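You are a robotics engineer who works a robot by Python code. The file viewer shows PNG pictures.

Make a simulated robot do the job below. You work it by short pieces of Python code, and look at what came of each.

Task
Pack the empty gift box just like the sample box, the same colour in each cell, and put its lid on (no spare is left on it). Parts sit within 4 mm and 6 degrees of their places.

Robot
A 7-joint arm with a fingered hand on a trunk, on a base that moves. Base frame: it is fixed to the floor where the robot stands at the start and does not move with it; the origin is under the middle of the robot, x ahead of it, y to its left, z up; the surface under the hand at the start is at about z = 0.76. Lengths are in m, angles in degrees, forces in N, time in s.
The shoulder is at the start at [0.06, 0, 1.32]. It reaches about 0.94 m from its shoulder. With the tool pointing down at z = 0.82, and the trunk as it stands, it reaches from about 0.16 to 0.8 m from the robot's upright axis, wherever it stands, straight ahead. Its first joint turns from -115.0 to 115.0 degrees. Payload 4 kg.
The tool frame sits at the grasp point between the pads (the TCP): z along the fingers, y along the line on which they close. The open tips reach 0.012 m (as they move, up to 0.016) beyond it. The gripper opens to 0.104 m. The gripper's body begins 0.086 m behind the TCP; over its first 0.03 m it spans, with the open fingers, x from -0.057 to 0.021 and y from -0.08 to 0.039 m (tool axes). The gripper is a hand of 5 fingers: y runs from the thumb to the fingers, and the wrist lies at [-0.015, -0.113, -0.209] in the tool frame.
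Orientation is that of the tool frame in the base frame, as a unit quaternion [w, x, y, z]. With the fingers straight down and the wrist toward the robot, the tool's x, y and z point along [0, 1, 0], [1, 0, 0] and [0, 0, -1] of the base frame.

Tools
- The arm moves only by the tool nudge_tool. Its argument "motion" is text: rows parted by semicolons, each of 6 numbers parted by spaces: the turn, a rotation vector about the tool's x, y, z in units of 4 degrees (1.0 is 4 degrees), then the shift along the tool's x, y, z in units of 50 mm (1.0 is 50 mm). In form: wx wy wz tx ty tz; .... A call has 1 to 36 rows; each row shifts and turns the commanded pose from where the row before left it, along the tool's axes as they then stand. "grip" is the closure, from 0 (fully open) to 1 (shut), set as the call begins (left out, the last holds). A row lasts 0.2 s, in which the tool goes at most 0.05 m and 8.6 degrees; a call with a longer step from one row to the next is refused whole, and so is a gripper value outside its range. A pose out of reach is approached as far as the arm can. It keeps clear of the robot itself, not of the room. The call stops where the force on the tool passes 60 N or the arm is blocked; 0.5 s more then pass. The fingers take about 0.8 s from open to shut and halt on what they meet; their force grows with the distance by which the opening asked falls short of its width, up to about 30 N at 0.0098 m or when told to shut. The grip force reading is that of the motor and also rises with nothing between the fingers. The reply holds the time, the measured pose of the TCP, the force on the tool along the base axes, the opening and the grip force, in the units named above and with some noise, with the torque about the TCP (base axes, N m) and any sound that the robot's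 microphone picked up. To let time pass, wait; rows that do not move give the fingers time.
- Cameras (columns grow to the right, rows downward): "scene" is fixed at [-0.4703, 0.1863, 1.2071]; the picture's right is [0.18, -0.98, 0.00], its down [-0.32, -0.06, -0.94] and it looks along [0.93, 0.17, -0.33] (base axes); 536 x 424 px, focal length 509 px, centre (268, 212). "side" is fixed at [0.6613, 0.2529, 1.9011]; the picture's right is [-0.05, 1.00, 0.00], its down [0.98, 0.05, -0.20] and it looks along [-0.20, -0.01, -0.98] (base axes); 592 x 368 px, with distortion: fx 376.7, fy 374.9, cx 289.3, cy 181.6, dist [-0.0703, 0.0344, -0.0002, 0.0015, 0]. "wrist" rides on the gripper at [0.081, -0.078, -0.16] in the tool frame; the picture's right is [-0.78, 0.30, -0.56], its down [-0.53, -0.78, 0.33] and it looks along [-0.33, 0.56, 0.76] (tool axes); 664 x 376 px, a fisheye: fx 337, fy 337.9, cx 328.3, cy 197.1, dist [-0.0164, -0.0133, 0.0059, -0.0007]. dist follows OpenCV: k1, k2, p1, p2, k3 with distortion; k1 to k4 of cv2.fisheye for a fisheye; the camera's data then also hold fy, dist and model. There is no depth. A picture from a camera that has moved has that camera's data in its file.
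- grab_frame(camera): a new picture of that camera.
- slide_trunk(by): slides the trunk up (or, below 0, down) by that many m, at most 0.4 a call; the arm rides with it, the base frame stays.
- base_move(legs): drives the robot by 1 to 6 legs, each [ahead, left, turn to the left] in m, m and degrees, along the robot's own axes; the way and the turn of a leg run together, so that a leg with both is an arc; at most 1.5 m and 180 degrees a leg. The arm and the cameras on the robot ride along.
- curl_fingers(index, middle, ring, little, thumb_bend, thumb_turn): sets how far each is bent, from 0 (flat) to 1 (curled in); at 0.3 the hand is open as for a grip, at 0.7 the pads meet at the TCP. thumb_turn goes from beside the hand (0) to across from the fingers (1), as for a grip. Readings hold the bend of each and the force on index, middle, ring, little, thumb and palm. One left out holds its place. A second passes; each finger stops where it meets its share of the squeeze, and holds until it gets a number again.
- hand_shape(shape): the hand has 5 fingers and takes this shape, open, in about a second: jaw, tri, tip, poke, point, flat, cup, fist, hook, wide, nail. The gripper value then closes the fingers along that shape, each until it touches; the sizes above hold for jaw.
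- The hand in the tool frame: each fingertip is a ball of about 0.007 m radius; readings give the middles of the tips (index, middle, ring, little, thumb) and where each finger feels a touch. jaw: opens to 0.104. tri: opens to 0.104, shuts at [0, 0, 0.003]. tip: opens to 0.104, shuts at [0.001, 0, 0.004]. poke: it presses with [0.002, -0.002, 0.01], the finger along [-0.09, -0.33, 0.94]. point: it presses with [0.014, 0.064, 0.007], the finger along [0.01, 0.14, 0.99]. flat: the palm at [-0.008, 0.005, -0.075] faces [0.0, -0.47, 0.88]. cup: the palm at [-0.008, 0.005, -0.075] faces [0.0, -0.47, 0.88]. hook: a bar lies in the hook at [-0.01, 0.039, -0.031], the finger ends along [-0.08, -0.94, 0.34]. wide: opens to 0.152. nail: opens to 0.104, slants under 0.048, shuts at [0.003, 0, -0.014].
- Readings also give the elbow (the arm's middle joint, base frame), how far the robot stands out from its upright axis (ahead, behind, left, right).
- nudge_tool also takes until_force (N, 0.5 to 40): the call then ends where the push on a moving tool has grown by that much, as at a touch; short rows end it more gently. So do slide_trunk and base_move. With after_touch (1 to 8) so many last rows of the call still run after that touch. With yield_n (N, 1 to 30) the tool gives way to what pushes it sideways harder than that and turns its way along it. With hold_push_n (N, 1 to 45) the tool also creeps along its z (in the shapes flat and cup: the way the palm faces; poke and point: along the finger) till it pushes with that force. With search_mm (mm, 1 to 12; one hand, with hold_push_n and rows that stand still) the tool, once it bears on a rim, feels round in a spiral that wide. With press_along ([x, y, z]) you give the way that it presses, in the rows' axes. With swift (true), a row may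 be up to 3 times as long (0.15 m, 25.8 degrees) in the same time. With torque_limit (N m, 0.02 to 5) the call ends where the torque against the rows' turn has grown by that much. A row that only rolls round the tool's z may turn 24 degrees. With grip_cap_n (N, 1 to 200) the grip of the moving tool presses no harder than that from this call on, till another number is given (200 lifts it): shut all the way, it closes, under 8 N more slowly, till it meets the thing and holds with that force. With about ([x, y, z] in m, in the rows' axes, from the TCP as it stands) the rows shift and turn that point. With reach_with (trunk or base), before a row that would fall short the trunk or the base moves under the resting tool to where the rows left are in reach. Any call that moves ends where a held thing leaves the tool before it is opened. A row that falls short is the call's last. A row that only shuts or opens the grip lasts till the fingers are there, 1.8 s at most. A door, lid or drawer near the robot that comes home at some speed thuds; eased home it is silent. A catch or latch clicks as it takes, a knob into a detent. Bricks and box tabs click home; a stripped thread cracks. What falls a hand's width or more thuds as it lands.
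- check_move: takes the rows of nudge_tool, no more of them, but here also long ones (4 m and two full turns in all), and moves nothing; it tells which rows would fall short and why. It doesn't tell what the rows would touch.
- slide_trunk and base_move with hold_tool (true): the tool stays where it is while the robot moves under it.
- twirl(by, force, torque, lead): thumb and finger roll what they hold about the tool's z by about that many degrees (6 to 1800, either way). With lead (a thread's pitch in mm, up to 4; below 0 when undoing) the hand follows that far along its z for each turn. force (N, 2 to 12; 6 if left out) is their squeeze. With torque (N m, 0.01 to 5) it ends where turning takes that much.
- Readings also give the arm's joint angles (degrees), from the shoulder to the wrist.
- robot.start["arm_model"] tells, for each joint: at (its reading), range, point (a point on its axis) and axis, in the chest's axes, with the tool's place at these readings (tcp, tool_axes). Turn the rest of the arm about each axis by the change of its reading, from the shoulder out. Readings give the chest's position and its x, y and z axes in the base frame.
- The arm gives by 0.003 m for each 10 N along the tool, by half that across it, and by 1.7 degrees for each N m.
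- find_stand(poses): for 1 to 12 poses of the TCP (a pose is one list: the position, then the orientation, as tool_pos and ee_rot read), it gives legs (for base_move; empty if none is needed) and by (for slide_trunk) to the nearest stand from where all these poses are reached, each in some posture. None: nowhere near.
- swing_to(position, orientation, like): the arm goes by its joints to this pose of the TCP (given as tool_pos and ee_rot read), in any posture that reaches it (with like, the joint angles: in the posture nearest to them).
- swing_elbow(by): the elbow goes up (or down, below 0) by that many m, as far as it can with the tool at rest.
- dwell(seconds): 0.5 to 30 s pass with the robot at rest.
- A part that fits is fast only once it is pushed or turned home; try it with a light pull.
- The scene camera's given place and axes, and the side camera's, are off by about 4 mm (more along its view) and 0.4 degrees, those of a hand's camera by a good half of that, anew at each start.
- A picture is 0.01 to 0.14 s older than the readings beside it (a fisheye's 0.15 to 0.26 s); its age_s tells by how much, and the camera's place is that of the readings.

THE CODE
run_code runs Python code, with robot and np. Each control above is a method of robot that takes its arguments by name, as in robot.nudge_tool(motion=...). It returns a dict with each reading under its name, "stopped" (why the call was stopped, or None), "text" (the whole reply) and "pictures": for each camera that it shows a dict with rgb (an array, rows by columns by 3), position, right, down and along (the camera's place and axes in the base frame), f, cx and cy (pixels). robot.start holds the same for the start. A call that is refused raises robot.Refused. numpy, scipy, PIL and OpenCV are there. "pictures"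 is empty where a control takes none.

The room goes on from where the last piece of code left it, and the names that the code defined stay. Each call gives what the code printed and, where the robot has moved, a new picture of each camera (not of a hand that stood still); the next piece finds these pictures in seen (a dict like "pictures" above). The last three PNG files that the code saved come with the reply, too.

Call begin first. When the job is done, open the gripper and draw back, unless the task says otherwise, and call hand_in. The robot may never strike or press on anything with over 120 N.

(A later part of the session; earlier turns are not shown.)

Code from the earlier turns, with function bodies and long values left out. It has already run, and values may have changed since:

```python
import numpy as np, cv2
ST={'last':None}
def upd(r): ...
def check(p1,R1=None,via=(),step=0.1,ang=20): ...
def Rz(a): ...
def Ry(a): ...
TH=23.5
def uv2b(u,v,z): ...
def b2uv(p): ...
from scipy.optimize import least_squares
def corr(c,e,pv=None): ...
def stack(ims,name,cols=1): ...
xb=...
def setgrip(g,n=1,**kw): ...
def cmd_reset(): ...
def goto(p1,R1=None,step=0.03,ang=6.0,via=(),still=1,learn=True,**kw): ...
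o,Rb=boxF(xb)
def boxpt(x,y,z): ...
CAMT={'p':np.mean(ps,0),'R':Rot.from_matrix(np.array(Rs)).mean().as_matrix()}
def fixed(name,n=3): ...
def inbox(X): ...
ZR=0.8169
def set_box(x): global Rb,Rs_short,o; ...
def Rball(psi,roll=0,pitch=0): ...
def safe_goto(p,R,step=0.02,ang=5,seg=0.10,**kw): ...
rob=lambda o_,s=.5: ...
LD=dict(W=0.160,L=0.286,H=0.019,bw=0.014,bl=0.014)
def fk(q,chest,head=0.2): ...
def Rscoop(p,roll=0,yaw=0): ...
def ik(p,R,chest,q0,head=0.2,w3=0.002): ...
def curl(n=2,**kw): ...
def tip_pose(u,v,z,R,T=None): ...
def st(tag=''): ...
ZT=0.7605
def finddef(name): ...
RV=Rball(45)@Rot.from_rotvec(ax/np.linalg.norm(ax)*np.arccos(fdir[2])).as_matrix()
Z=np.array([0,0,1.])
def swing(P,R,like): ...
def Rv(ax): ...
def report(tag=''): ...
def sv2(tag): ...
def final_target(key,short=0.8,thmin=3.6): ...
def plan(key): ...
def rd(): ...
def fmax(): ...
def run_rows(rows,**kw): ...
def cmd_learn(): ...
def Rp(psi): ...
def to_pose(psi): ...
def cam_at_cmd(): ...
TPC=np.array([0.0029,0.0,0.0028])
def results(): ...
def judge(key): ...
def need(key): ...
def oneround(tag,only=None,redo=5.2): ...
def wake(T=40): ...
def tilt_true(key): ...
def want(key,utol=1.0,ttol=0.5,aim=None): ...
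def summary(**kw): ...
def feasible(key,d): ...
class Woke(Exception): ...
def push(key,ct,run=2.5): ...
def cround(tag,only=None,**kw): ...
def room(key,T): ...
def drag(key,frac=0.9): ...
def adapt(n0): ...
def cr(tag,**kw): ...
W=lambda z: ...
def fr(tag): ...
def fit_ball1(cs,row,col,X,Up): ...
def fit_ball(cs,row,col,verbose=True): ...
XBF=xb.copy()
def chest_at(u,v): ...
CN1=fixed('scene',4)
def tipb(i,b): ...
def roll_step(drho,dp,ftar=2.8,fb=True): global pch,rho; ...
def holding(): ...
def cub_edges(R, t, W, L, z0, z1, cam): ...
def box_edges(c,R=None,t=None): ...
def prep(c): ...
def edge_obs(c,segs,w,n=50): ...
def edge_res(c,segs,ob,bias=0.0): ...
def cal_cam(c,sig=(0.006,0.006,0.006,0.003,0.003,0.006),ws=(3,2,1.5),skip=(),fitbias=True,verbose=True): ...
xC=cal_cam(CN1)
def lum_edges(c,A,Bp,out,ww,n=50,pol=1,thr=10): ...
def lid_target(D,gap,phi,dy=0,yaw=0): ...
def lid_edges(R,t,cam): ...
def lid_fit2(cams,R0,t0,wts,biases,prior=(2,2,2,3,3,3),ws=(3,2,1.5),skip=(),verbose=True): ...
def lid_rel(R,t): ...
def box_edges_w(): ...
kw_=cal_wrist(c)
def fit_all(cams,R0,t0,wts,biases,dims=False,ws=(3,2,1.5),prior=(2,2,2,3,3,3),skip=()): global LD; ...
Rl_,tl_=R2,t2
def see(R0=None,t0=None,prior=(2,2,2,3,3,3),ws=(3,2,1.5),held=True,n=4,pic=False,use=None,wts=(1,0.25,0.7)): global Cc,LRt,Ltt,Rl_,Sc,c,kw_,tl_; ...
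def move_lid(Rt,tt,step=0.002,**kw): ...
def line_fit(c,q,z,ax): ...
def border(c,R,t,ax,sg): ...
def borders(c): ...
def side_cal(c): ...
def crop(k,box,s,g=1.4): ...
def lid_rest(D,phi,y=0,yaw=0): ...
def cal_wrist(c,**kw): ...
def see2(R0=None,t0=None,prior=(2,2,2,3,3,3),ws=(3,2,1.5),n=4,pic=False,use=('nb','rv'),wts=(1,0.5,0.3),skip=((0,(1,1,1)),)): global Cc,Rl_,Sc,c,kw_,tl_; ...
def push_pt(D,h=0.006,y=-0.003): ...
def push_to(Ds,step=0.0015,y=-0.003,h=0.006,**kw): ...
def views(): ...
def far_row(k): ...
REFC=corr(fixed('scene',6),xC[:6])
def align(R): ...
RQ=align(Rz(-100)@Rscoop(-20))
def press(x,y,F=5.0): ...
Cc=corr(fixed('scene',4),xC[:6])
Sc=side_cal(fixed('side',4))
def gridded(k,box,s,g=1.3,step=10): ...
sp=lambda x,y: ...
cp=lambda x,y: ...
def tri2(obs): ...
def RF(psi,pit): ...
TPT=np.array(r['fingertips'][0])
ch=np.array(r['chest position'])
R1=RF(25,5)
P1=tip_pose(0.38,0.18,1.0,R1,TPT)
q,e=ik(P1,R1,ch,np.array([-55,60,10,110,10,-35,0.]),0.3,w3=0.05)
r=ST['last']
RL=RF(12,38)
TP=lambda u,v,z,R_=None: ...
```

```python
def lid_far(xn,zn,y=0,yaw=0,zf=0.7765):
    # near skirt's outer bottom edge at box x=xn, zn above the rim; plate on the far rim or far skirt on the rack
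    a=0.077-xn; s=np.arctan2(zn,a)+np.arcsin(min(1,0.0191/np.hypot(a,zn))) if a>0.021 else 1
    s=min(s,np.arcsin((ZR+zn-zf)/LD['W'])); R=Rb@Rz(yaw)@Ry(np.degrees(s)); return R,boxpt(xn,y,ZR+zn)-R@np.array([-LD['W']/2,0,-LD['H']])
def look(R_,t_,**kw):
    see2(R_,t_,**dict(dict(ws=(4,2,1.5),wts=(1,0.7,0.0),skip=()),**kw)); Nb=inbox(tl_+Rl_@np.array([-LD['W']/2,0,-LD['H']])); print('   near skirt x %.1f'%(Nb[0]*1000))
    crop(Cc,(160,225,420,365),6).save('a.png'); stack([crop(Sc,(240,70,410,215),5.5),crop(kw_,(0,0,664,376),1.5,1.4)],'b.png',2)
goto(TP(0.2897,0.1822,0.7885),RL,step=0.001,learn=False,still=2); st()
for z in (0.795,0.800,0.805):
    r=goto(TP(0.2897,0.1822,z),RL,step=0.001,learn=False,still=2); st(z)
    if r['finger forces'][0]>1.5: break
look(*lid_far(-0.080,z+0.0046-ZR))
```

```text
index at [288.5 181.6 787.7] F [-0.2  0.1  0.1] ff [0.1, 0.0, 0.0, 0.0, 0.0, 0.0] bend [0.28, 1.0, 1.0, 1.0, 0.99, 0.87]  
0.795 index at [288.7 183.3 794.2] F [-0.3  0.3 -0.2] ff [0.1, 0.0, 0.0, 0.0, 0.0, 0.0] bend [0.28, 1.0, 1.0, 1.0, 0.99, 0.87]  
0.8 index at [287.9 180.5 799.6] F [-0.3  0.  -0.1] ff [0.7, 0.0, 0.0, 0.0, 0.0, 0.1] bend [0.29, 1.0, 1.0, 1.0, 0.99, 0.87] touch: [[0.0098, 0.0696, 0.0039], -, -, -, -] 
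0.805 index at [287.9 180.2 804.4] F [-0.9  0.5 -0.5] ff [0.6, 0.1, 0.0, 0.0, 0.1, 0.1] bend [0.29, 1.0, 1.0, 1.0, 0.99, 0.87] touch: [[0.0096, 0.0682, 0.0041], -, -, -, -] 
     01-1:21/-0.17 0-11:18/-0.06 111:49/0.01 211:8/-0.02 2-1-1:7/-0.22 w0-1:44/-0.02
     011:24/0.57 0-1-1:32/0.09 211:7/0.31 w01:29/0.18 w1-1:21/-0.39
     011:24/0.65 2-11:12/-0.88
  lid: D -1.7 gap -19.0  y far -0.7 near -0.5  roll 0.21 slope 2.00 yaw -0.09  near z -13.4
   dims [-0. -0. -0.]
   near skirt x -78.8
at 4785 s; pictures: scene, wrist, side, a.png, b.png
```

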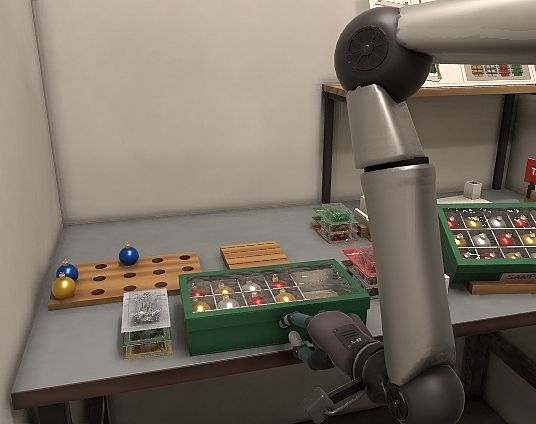

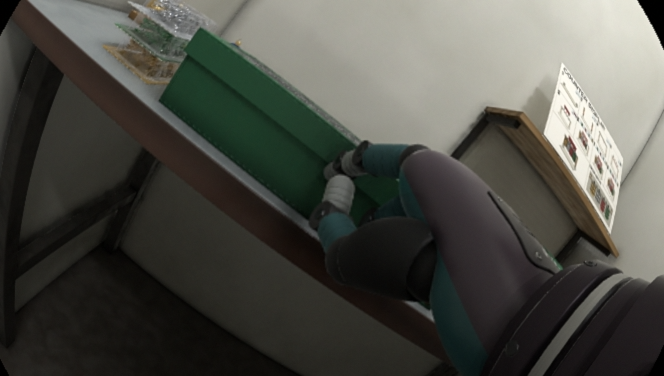

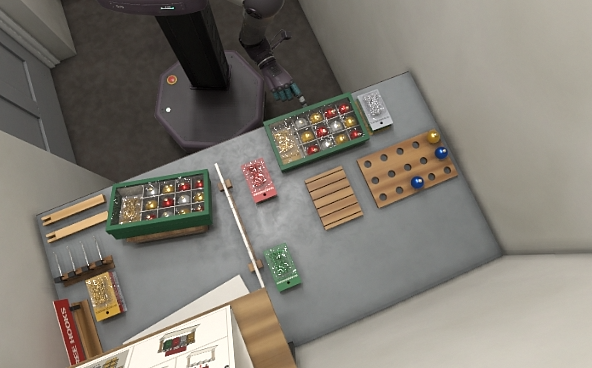

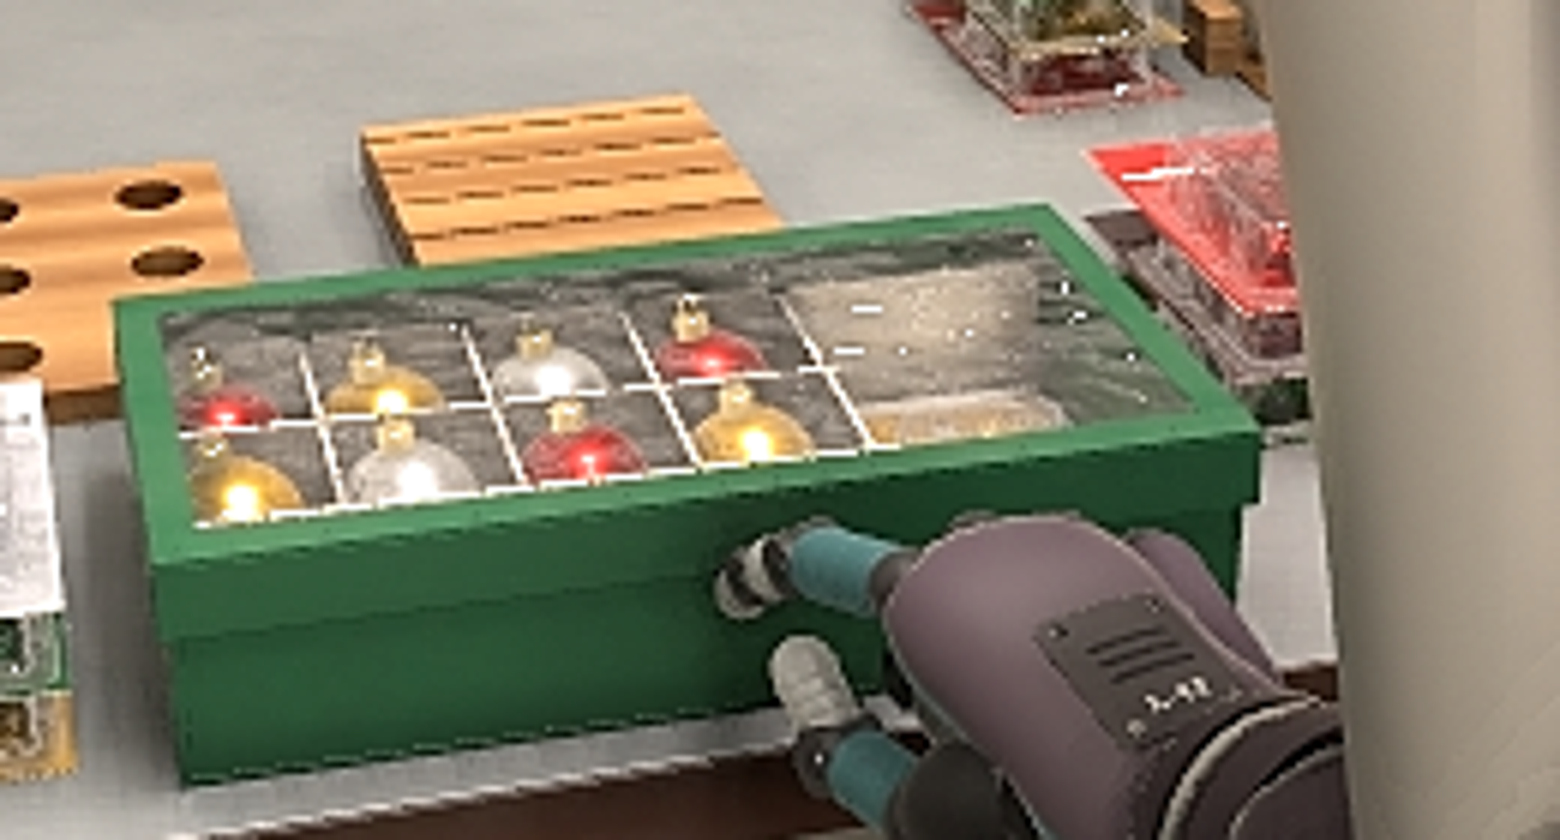

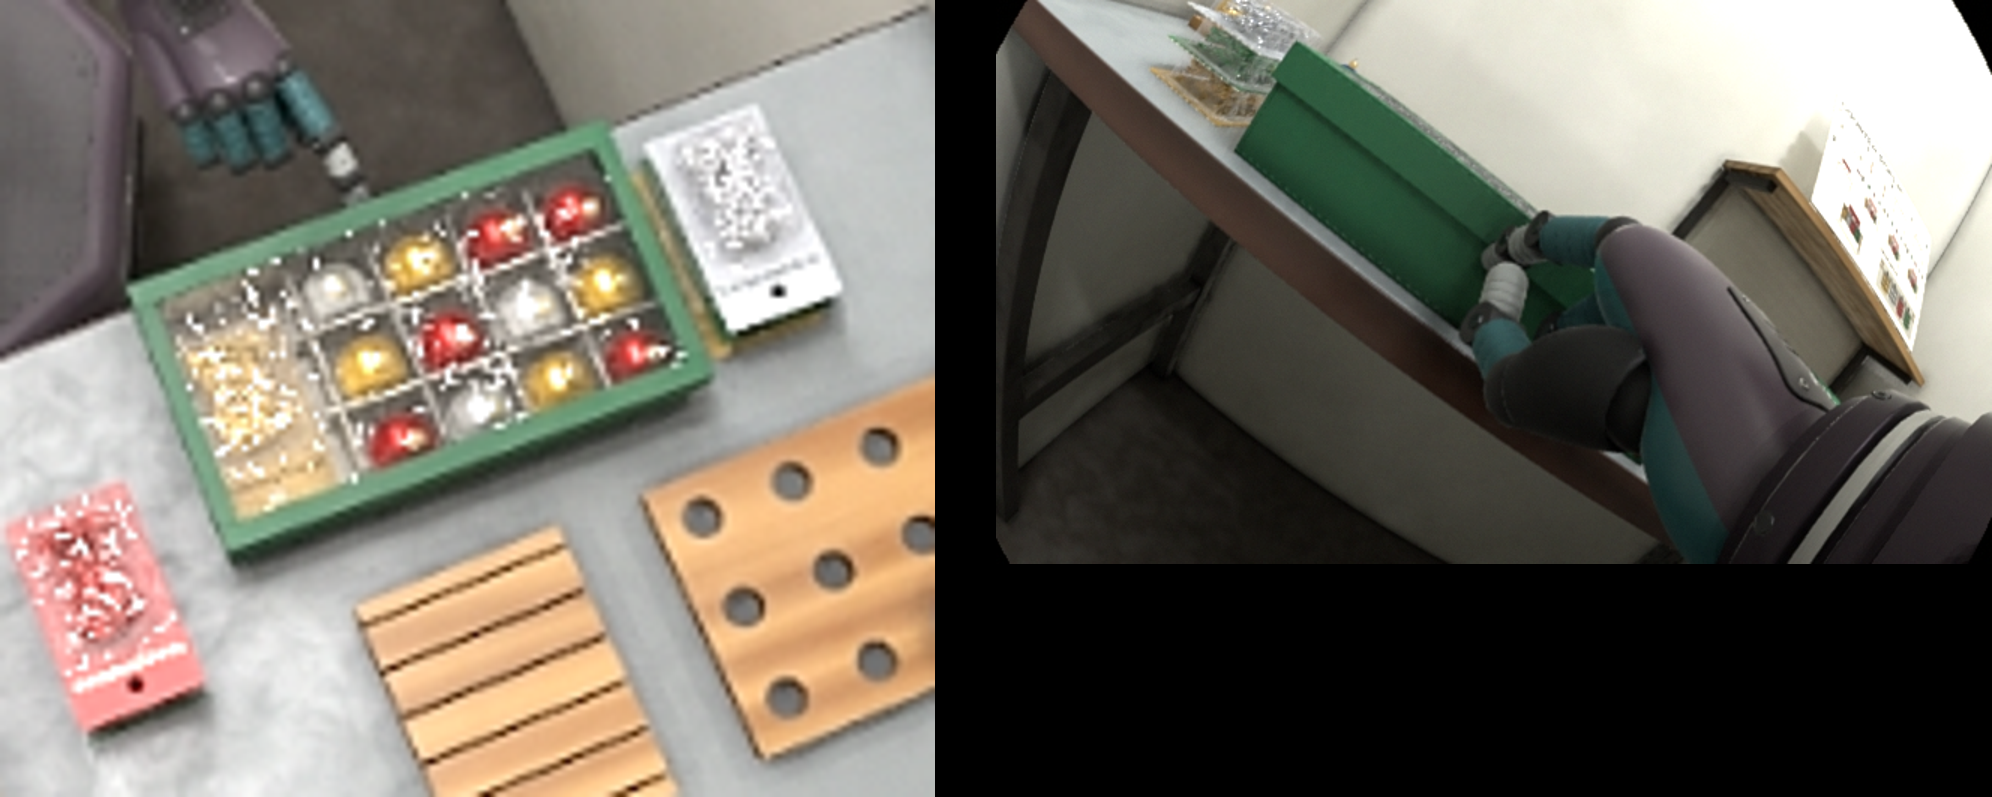

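```python
def near_row(k):
    g=k['rgb'].astype(float)[305:335,225:240].mean(1)[:,1]; d=-np.diff(g); i=d.argmax(); return 305+i+0.5
print(near_row(Cc))
for u,z in ((0.2899,0.810),(0.2900,0.815),(0.2902,0.820)):
    r=goto(TP(u,0.1822,z),RL,step=0.001,learn=False,still=2); st(z); print(near_row(fixed('scene',1)))
    if r['finger forces'][0]>1.8: break
look(*lid_far(-0.079,z-0.001-ZR))
```

```text
308.5
0.81 index at [286.8 181.1 809.6] F [-0.5 -0.2 -0.6] ff [0.8, 0.1, 0.0, 0.0, 0.1, 0.0] bend [0.29, 1.0, 1.0, 1.0, 0.99, 0.87] touch: [[0.0104, 0.0679, 0.0049], -, -, -, -] 
306.5
0.815 index at [288.6 180.9 812.7] F [0.  0.1 0.1] ff [0.3, 0.0, 0.0, 0.0, 0.2, 0.0] bend [0.29, 1.0, 1.0, 1.0, 0.99, 0.87]  
307.5
0.82 index at [288.  183.2 819.1] F [-0.2  0.2 -0.1] ff [0.0, 0.0, 0.0, 0.0, 0.1, 0.0] bend [0.29, 1.0, 1.0, 1.0, 0.99, 0.87]  
307.5
  wrist [ 0.04 -0.04 -0.02] [-0.8 -1.1 -0. ] rv:9/0.00
     01-1:17/-0.15 0-11:26/-0.13 111:50/-0.00 211:8/-0.11 2-1-1:8/-0.11 w0-1:43/0.05
     011:25/0.48 0-1-1:33/0.18 211:8/0.11 w01:31/0.30 w1-1:20/-0.34
     011:26/0.28 111:22/0.62 2-11:12/-2.46 w0-1:25/2.17
  lid: D -2.8 gap -18.8  y far 0.3 near 0.5  roll 0.17 slope -0.29 yaw -0.06  near z -19.6
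   dims [-0. -0. -0.]
   near skirt x -77.8
at 4790 s; pictures: scene, wrist, side, a.png, b.png
```

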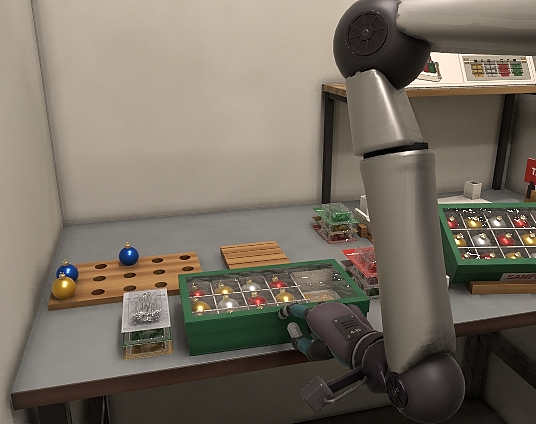

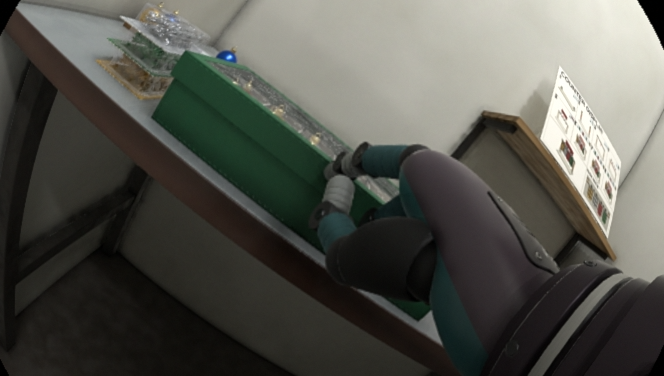

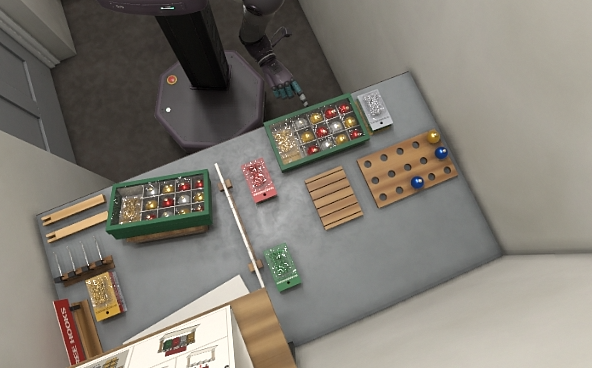

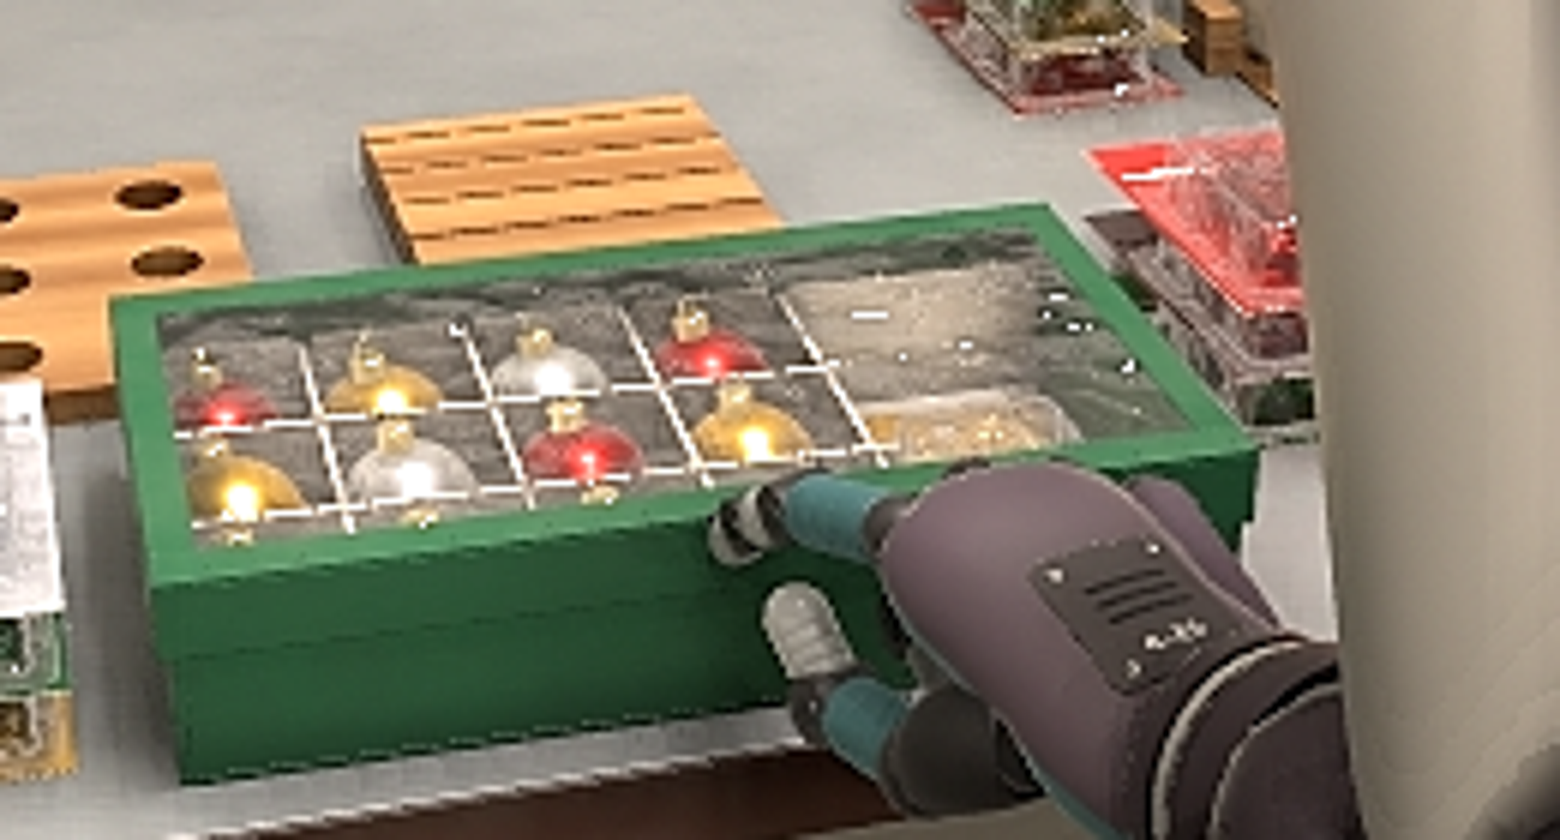

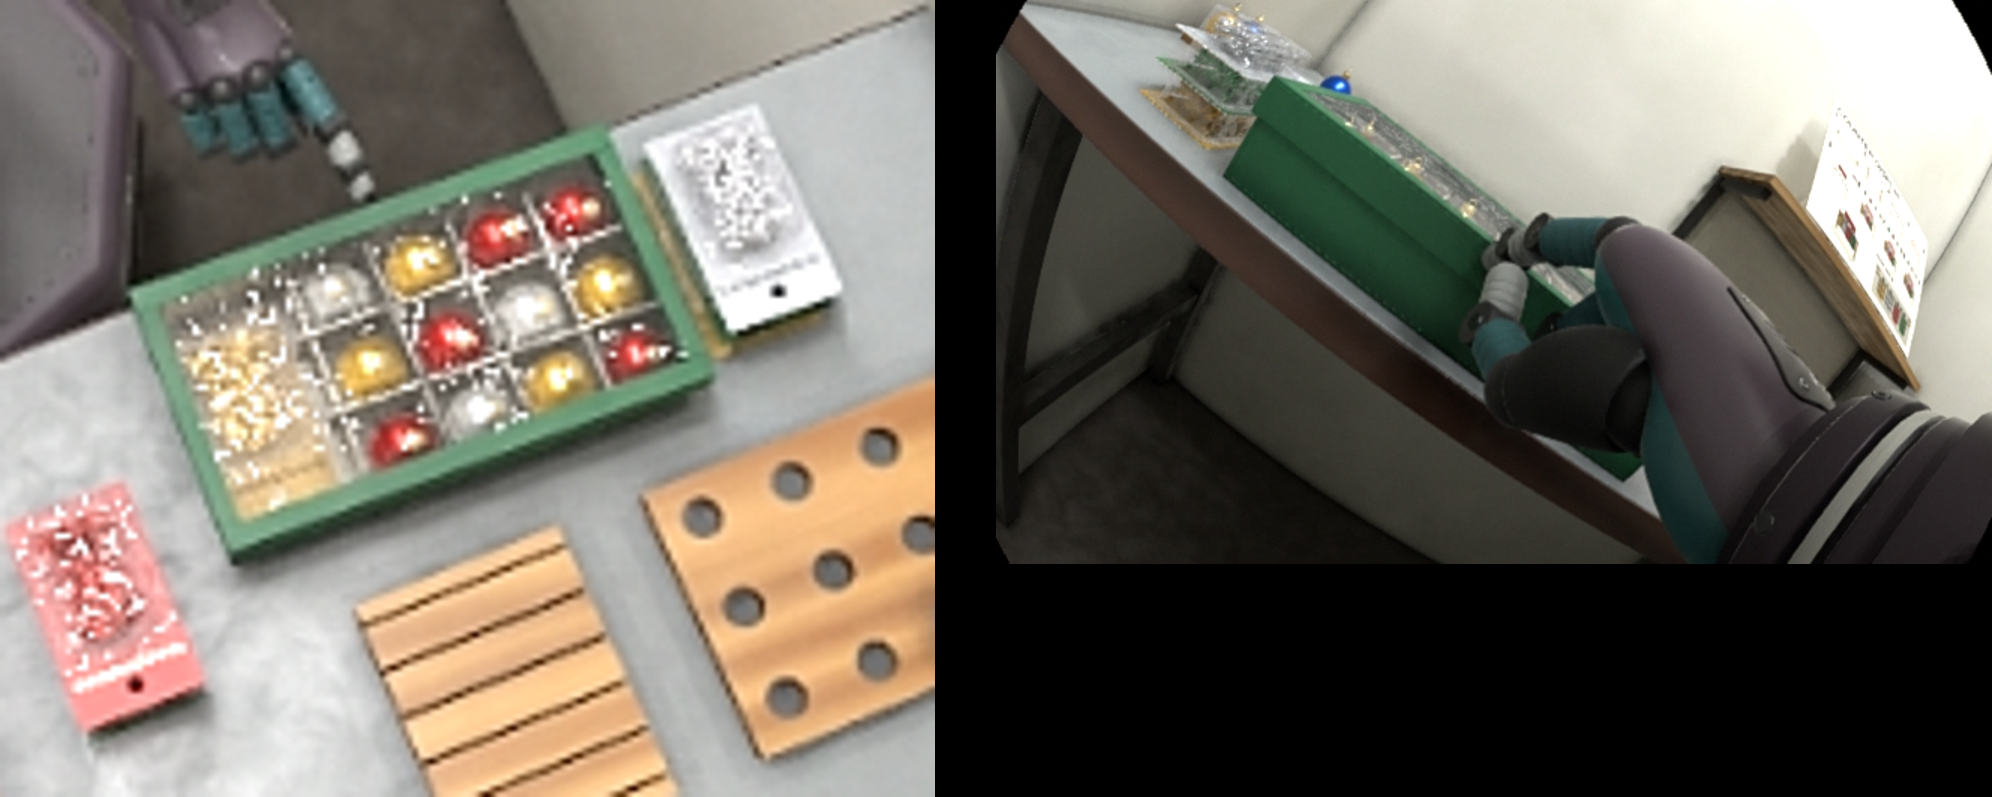

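```python
goto(TP(0.283,0.1822,0.819),RL,step=0.003); goto(TP(0.283,0.1822,0.787),RL,step=0.005); goto(TP(0.2885,0.1822,0.787),RL,step=0.002); st()
u=0.2895
for i in range(14):
    r=goto(TP(u,0.1822,0.787),RL,step=0.001,learn=False,still=2); f=r['finger forces'][0]; st('%.1f'%(u*1000))
    if f>=0.3: break
    u+=0.0005
UW=u
for z in (0.793,0.798,0.804):
    r=goto(TP(UW,0.1822,z),RL,step=0.001,learn=False,still=2); st(z)
    if r['finger forces'][0]>1.8: break
look(*lid_far(-0.078,z+0.004-ZR))
```

```text
index at [285.9 180.9 785.7] F [-0.  -0.1  0. ] ff [0.1, 0.0, 0.0, 0.1, 0.0, 0.0] bend [0.29, 1.0, 1.0, 1.0, 0.99, 0.87]  
289.5 index at [288.  180.2 785.2] F [-0.3  0.3 -0.1] ff [0.1, 0.1, 0.0, 0.0, 0.1, 0.1] bend [0.29, 1.0, 1.0, 1.0, 0.99, 0.87]  
290.0 index at [288.4 179.8 785.6] F [ 0.  -0.1  0.2] ff [0.0, 0.1, 0.0, 0.1, 0.1, 0.0] bend [0.29, 1.0, 1.0, 1.0, 0.99, 0.87]  
290.5 index at [288.5 181.  784.6] F [-0.3  0.  -0.3] ff [0.1, 0.0, 0.0, 0.0, 0.0, 0.0] bend [0.29, 1.0, 1.0, 1.0, 0.99, 0.87]  
291.0 index at [288.5 180.2 785.7] F [-0.3 -0.5  0.1] ff [0.1, 0.0, 0.0, 0.0, 0.0, 0.0] bend [0.29, 1.0, 1.0, 1.0, 0.99, 0.87]  
291.5 index at [288.1 179.5 785.5] F [ 0.1  0.  -0. ] ff [0.0, 0.0, 0.0, 0.1, 0.0, 0.0] bend [0.29, 1.0, 1.0, 1.0, 0.99, 0.87]  
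292.0 index at [289.8 180.4 784.8] F [-0.3 -0.1  0.1] ff [0.1, 0.0, 0.0, 0.1, 0.0, 0.1] bend [0.29, 1.0, 1.0, 1.0, 0.99, 0.87]  
292.5 index at [289.9 181.2 785.7] F [ 0.3 -0.2  0.1] ff [0.1, 0.0, 0.0, 0.1, 0.1, 0.0] bend [0.29, 1.0, 1.0, 1.0, 0.99, 0.87]  
293.0 index at [290.1 180.8 786.2] F [-0.1  0.2 -0.1] ff [0.4, 0.0, 0.0, 0.1, 0.0, 0.0] bend [0.3, 1.0, 1.0, 1.0, 0.99, 0.87]  
0.793 index at [290.9 180.5 792.5] F [-0.6 -0.  -0.3] ff [0.1, 0.0, 0.1, 0.1, 0.0, 0.0] bend [0.29, 1.0, 1.0, 1.0, 0.99, 0.87]  
0.798 index at [290.6 180.3 797.2] F [ 0.  -0.1 -0.2] ff [0.2, 0.0, 0.0, 0.1, 0.0, 0.0] bend [0.29, 1.0, 1.0, 1.0, 0.99, 0.87]  
0.804 index at [291.8 182.3 805. ] F [-0.5 -0.2 -0.2] ff [1.0, 0.0, 0.0, 0.0, 0.0, 0.0] bend [0.28, 1.0, 1.0, 1.0, 0.99, 0.87] touch: [[0.0111, 0.0714, 0.0043], -, -, -, -] 
     01-1:19/-0.20 0-11:23/-0.09 111:50/-0.01 211:8/-0.06 2-1-1:8/-0.12 w0-1:43/-0.01
     011:23/0.18 0-1-1:33/0.20 211:7/0.22 w01:27/0.29 w1-1:20/-0.45
     011:17/0.34 2-11:12/-0.37
  lid: D -6.3 gap -19.2  y far 0.9 near 1.4  roll 0.17 slope 2.08 yaw -0.18  near z -13.3
   dims [-0.  0.  0.]
   near skirt x -74.2
at 4806 s; pictures: scene, wrist, side, a.png, b.png
```

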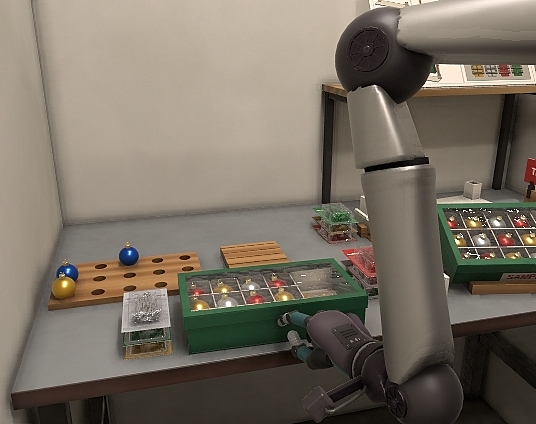

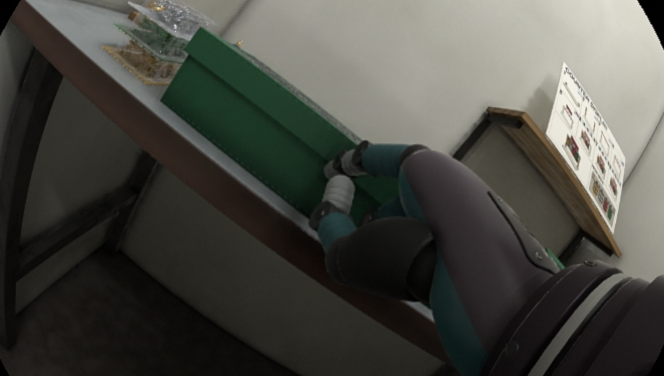

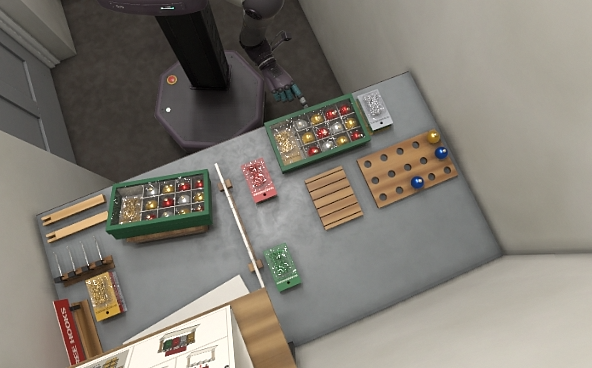

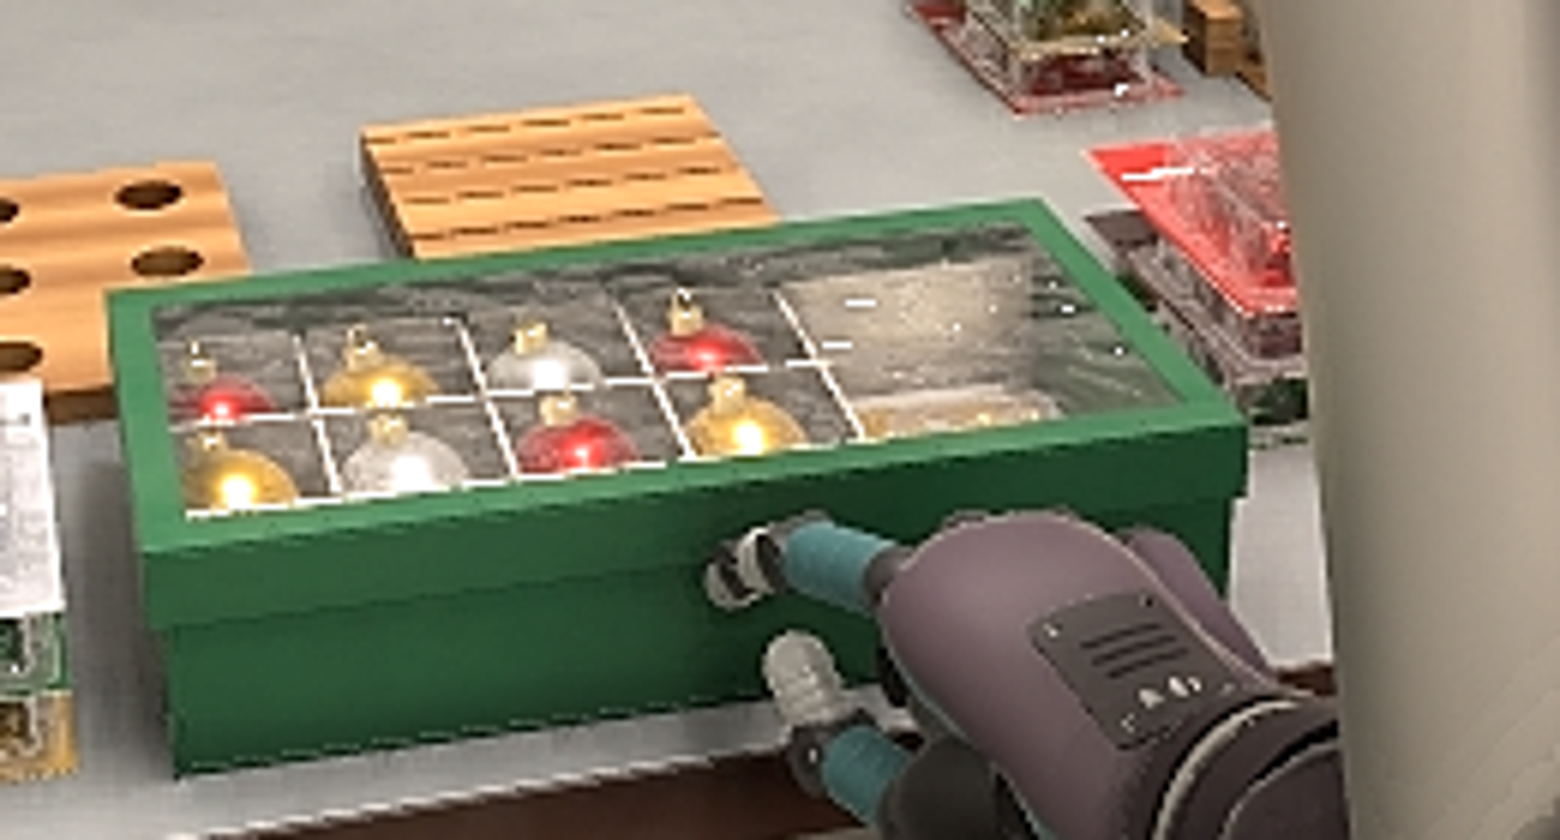

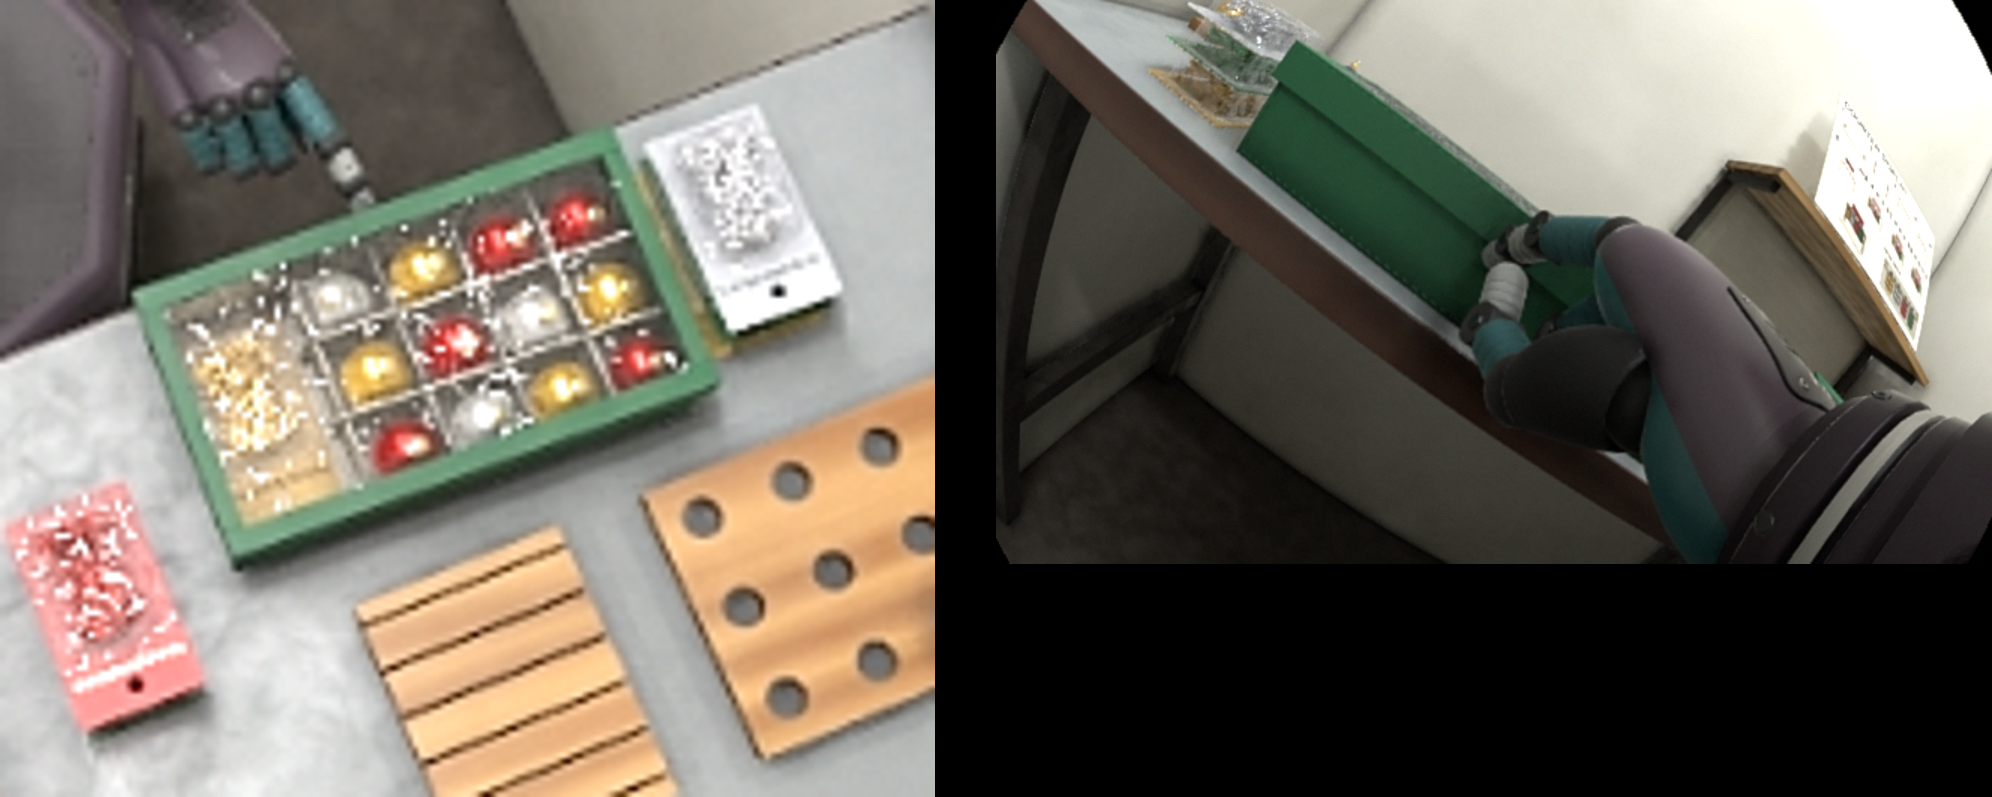

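```python
goto(TP(UW-0.001,0.1822,0.795),RL,step=0.002,learn=False); st(); goto(TP(0.278,0.1822,0.792),RL,step=0.003,learn=False); cmd_reset()
safe_goto(TP(0.272,0.1822,0.90),RL,step=0.015)
R1=RF(25,5); safe_goto(tip_pose(0.34,0.18,1.0,R1,TPT),R1,step=0.02,ang=4); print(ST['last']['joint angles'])
def scene_box(k,x0):
    # box pose from its bottom edges and upright corners in the scene camera, far bottom edge in the side camera
    pass
upd(robot.hand_shape(shape='jaw')); r=curl(6,index=0.68,middle=0.86,ring=0.86,little=0.86,thumb_bend=0.15,thumb_turn=1.0); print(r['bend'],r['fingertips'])
ch=np.array(r['chest position']); R2=Rscoop(70); P2=uv2b(0.27,0.182,0.99)
for q0 in ([-80,55,14,112,-100,50,-22.],[-80,55,14,112,80,-50,158.]):
    q,e=ik(P2,R2,ch,np.array(q0),0.3,w3=0.05); print(q.round(0),e)
print(finddef('box_edges')); print(finddef('edge_obs')); print(finddef('edge_res')); print(finddef('cal_cam')); print(finddef('cub_edges')); print(finddef('lum_edges'))
```

```text
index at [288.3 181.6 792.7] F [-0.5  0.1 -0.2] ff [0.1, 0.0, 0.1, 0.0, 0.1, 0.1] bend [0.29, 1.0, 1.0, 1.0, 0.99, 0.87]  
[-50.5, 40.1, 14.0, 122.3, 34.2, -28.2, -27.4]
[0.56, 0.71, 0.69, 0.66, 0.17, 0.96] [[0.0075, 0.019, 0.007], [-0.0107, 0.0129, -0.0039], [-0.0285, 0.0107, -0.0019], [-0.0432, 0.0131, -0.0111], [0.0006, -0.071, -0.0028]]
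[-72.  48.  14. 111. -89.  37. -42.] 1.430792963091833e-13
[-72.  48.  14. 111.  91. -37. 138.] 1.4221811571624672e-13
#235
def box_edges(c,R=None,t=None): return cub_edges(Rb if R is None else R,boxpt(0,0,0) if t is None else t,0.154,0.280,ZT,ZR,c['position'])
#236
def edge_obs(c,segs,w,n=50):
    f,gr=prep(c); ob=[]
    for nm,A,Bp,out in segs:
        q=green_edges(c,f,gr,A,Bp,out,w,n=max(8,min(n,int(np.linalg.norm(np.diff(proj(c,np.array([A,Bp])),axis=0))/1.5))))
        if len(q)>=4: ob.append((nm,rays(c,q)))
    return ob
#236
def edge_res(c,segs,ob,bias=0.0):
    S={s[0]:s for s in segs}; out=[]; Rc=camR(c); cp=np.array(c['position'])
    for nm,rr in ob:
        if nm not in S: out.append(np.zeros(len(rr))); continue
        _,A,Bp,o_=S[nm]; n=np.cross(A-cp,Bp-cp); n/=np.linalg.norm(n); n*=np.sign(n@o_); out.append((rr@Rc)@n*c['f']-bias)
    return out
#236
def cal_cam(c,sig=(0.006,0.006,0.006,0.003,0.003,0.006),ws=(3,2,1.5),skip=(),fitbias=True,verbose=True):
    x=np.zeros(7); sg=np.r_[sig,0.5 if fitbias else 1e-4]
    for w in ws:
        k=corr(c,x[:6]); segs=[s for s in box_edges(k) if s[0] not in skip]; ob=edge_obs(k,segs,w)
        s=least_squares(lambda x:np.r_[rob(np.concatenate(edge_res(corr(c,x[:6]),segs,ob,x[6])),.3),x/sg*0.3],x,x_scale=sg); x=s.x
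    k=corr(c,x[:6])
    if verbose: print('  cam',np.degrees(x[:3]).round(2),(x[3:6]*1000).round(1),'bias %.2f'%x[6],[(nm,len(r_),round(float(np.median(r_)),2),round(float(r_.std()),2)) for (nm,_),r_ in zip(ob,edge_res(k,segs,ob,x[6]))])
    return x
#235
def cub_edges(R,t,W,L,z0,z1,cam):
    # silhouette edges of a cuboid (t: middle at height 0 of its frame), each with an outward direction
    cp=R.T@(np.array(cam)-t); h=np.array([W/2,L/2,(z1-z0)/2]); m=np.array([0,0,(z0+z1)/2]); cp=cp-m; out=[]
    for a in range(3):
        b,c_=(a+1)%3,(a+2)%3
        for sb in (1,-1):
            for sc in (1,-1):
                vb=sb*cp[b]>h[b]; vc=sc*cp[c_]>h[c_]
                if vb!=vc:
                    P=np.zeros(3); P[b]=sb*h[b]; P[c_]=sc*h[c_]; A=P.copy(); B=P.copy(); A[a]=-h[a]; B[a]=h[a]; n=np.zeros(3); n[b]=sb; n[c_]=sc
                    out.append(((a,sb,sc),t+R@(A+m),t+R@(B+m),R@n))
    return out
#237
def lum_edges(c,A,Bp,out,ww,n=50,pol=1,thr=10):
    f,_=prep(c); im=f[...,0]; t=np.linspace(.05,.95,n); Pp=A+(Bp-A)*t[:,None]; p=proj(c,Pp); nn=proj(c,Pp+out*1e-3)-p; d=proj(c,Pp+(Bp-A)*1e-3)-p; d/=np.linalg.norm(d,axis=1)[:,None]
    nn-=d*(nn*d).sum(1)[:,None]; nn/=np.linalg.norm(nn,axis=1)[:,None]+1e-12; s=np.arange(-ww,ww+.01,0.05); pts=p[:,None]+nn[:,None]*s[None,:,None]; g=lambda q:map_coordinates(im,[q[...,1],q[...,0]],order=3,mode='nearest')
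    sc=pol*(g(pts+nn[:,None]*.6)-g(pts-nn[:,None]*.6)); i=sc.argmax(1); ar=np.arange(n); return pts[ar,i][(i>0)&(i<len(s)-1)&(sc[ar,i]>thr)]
at 4819 s; pictures: scene, wrist, side
```

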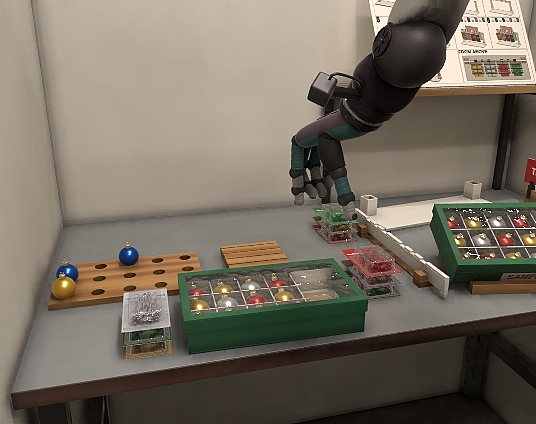

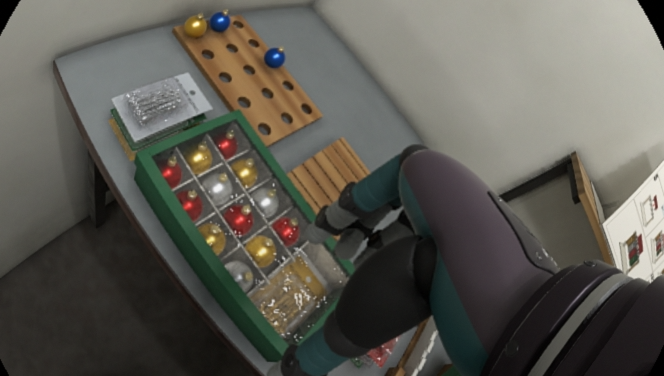

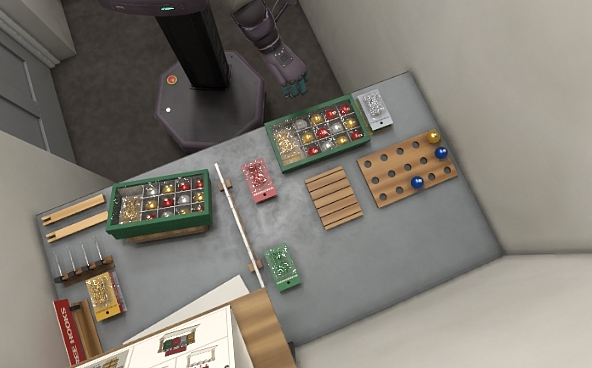

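```python
def low_edges(x):
    R=Rz(TH+x[2]); o_=uv2b(x[0],x[1],0); P=lambda *p:o_+R@np.array(p); X_,Y_=R[:,0],R[:,1]
    return [('nb',P(-.077,-.135,ZT),P(-.077,.135,ZT),-Z-X_),('vl',P(-.077,.14,ZT+.003),P(-.077,.14,0.793),Y_),('vr',P(-.077,-.14,ZT+.003),P(-.077,-.14,0.793),-Y_)]
def box_scene(k,x0,verbose=True):
    x=np.array(x0[:3],float)
    for w in (3,2,1.5):
        ob=edge_obs(k,low_edges(x),w,n=80)
        s=least_squares(lambda x_:np.r_[rob(np.concatenate(edge_res(k,low_edges(x_),ob,0.29)),.3),0.1*(x_-x0[:3])/[.005,.005,1]],x,x_scale=[.001,.001,.1]); x=s.x
    if verbose: print('  ',[(nm,len(r_),round(float(r_.std()),2)) for (nm,_),r_ in zip(ob,edge_res(k,low_edges(x),ob,0.29))],(x*[1000,1000,1]).round(2))
    return x
xr0=box_scene(REFC,XBF[:3]); xr1=box_scene(corr(CN1,xC[:6]),XBF[:3]); BSB=(xr0+xr1)/2-XBF[:3]
def rebox(k=None):
    x=box_scene(corr(fixed('scene',5),xC[:6]) if k is None else k,xb[:3]+BSB)-BSB; print('   box moved by',((x-XBF[:3])*[1000,1000,1]).round(2)); return x
x_=rebox(); set_box(x_); look(*lid_target(0,-0.019,0))
qa=np.array(ST['last']['joint angles']); qb,e=ik(P2,R2,ch,np.array([-80,55,14,112,-100,50,-22.]),0.3,w3=0.05)
for t in np.linspace(0,1,7):
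    pf,Rf,_=fk(qa+(qb-qa)*t,ch,0.3); print(b2uv(pf).round(3),b2uv(pf+Rf@CAMT['p']).round(3))
swing(P2,R2,qb); print(ST['last']['joint angles'],ST['last']['bend'],ST['last']['fingertips'])
```

```text
[('nb', 80, 0.21), ('vl', 11, 0.26), ('vr', 10, 0.17)] [374.62 182.12  -0.24]
   [('nb', 80, 0.21), ('vl', 9, 0.36), ('vr', 10, 0.18)] [374.59 182.58  -0.27]
   [('nb', 80, 0.21), ('vl', 10, 0.72), ('vr', 10, 0.19)] [379.15 182.43  -0.47]
   box moved by [ 4.54  0.09 -0.22]
  wrist [ 0.04 -0.07 -0.06] [ 0.1 -0.8  0.3] nb:50/-0.00 rv:8/0.04
     01-1:21/-0.53 0-11:30/-0.10 111:50/-0.01 211:8/-0.10 2-1-1:8/-0.10 w0-1:48/-0.00
     011:24/0.39 0-1-1:33/0.10 11-1:6/0.59 211:7/0.29 w01:27/0.41 w1-1:22/-0.40
     011:19/-0.77 111:36/-0.76 w0-1:33/-0.65
  lid: D -2.4 gap -19.1  y far 1.0 near 0.9  roll 0.25 slope -0.19 yaw 0.06  near z -19.6
   dims [-0. -0. -0.]
   near skirt x -78.2
[0.289 0.14  0.996] [0.171 0.177 1.152]
[0.236 0.181 0.979] [0.116 0.179 1.138]
[0.191 0.186 0.96 ] [0.078 0.158 1.123]
[0.172 0.168 0.946] [0.065 0.126 1.11 ]
[0.185 0.149 0.943] [0.077 0.098 1.103]
[0.224 0.15  0.957] [0.108 0.087 1.106]
[0.27  0.182 0.99 ] [0.142 0.099 1.119]
[-72.6, 48.1, 13.3, 110.8, -88.5, 36.7, -42.3] [0.55, 0.86, 0.83, 0.78, 0.21, 0.98] [[0.0073, 0.0206, 0.0077], [-0.0087, -0.0132, -0.0301], [-0.0238, -0.0171, -0.0253], [-0.0372, -0.0084, -0.0228], [0.0017, -0.0676, -0.002]]
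at 4822 s; pictures: scene, wrist, side, a.png, b.png
```

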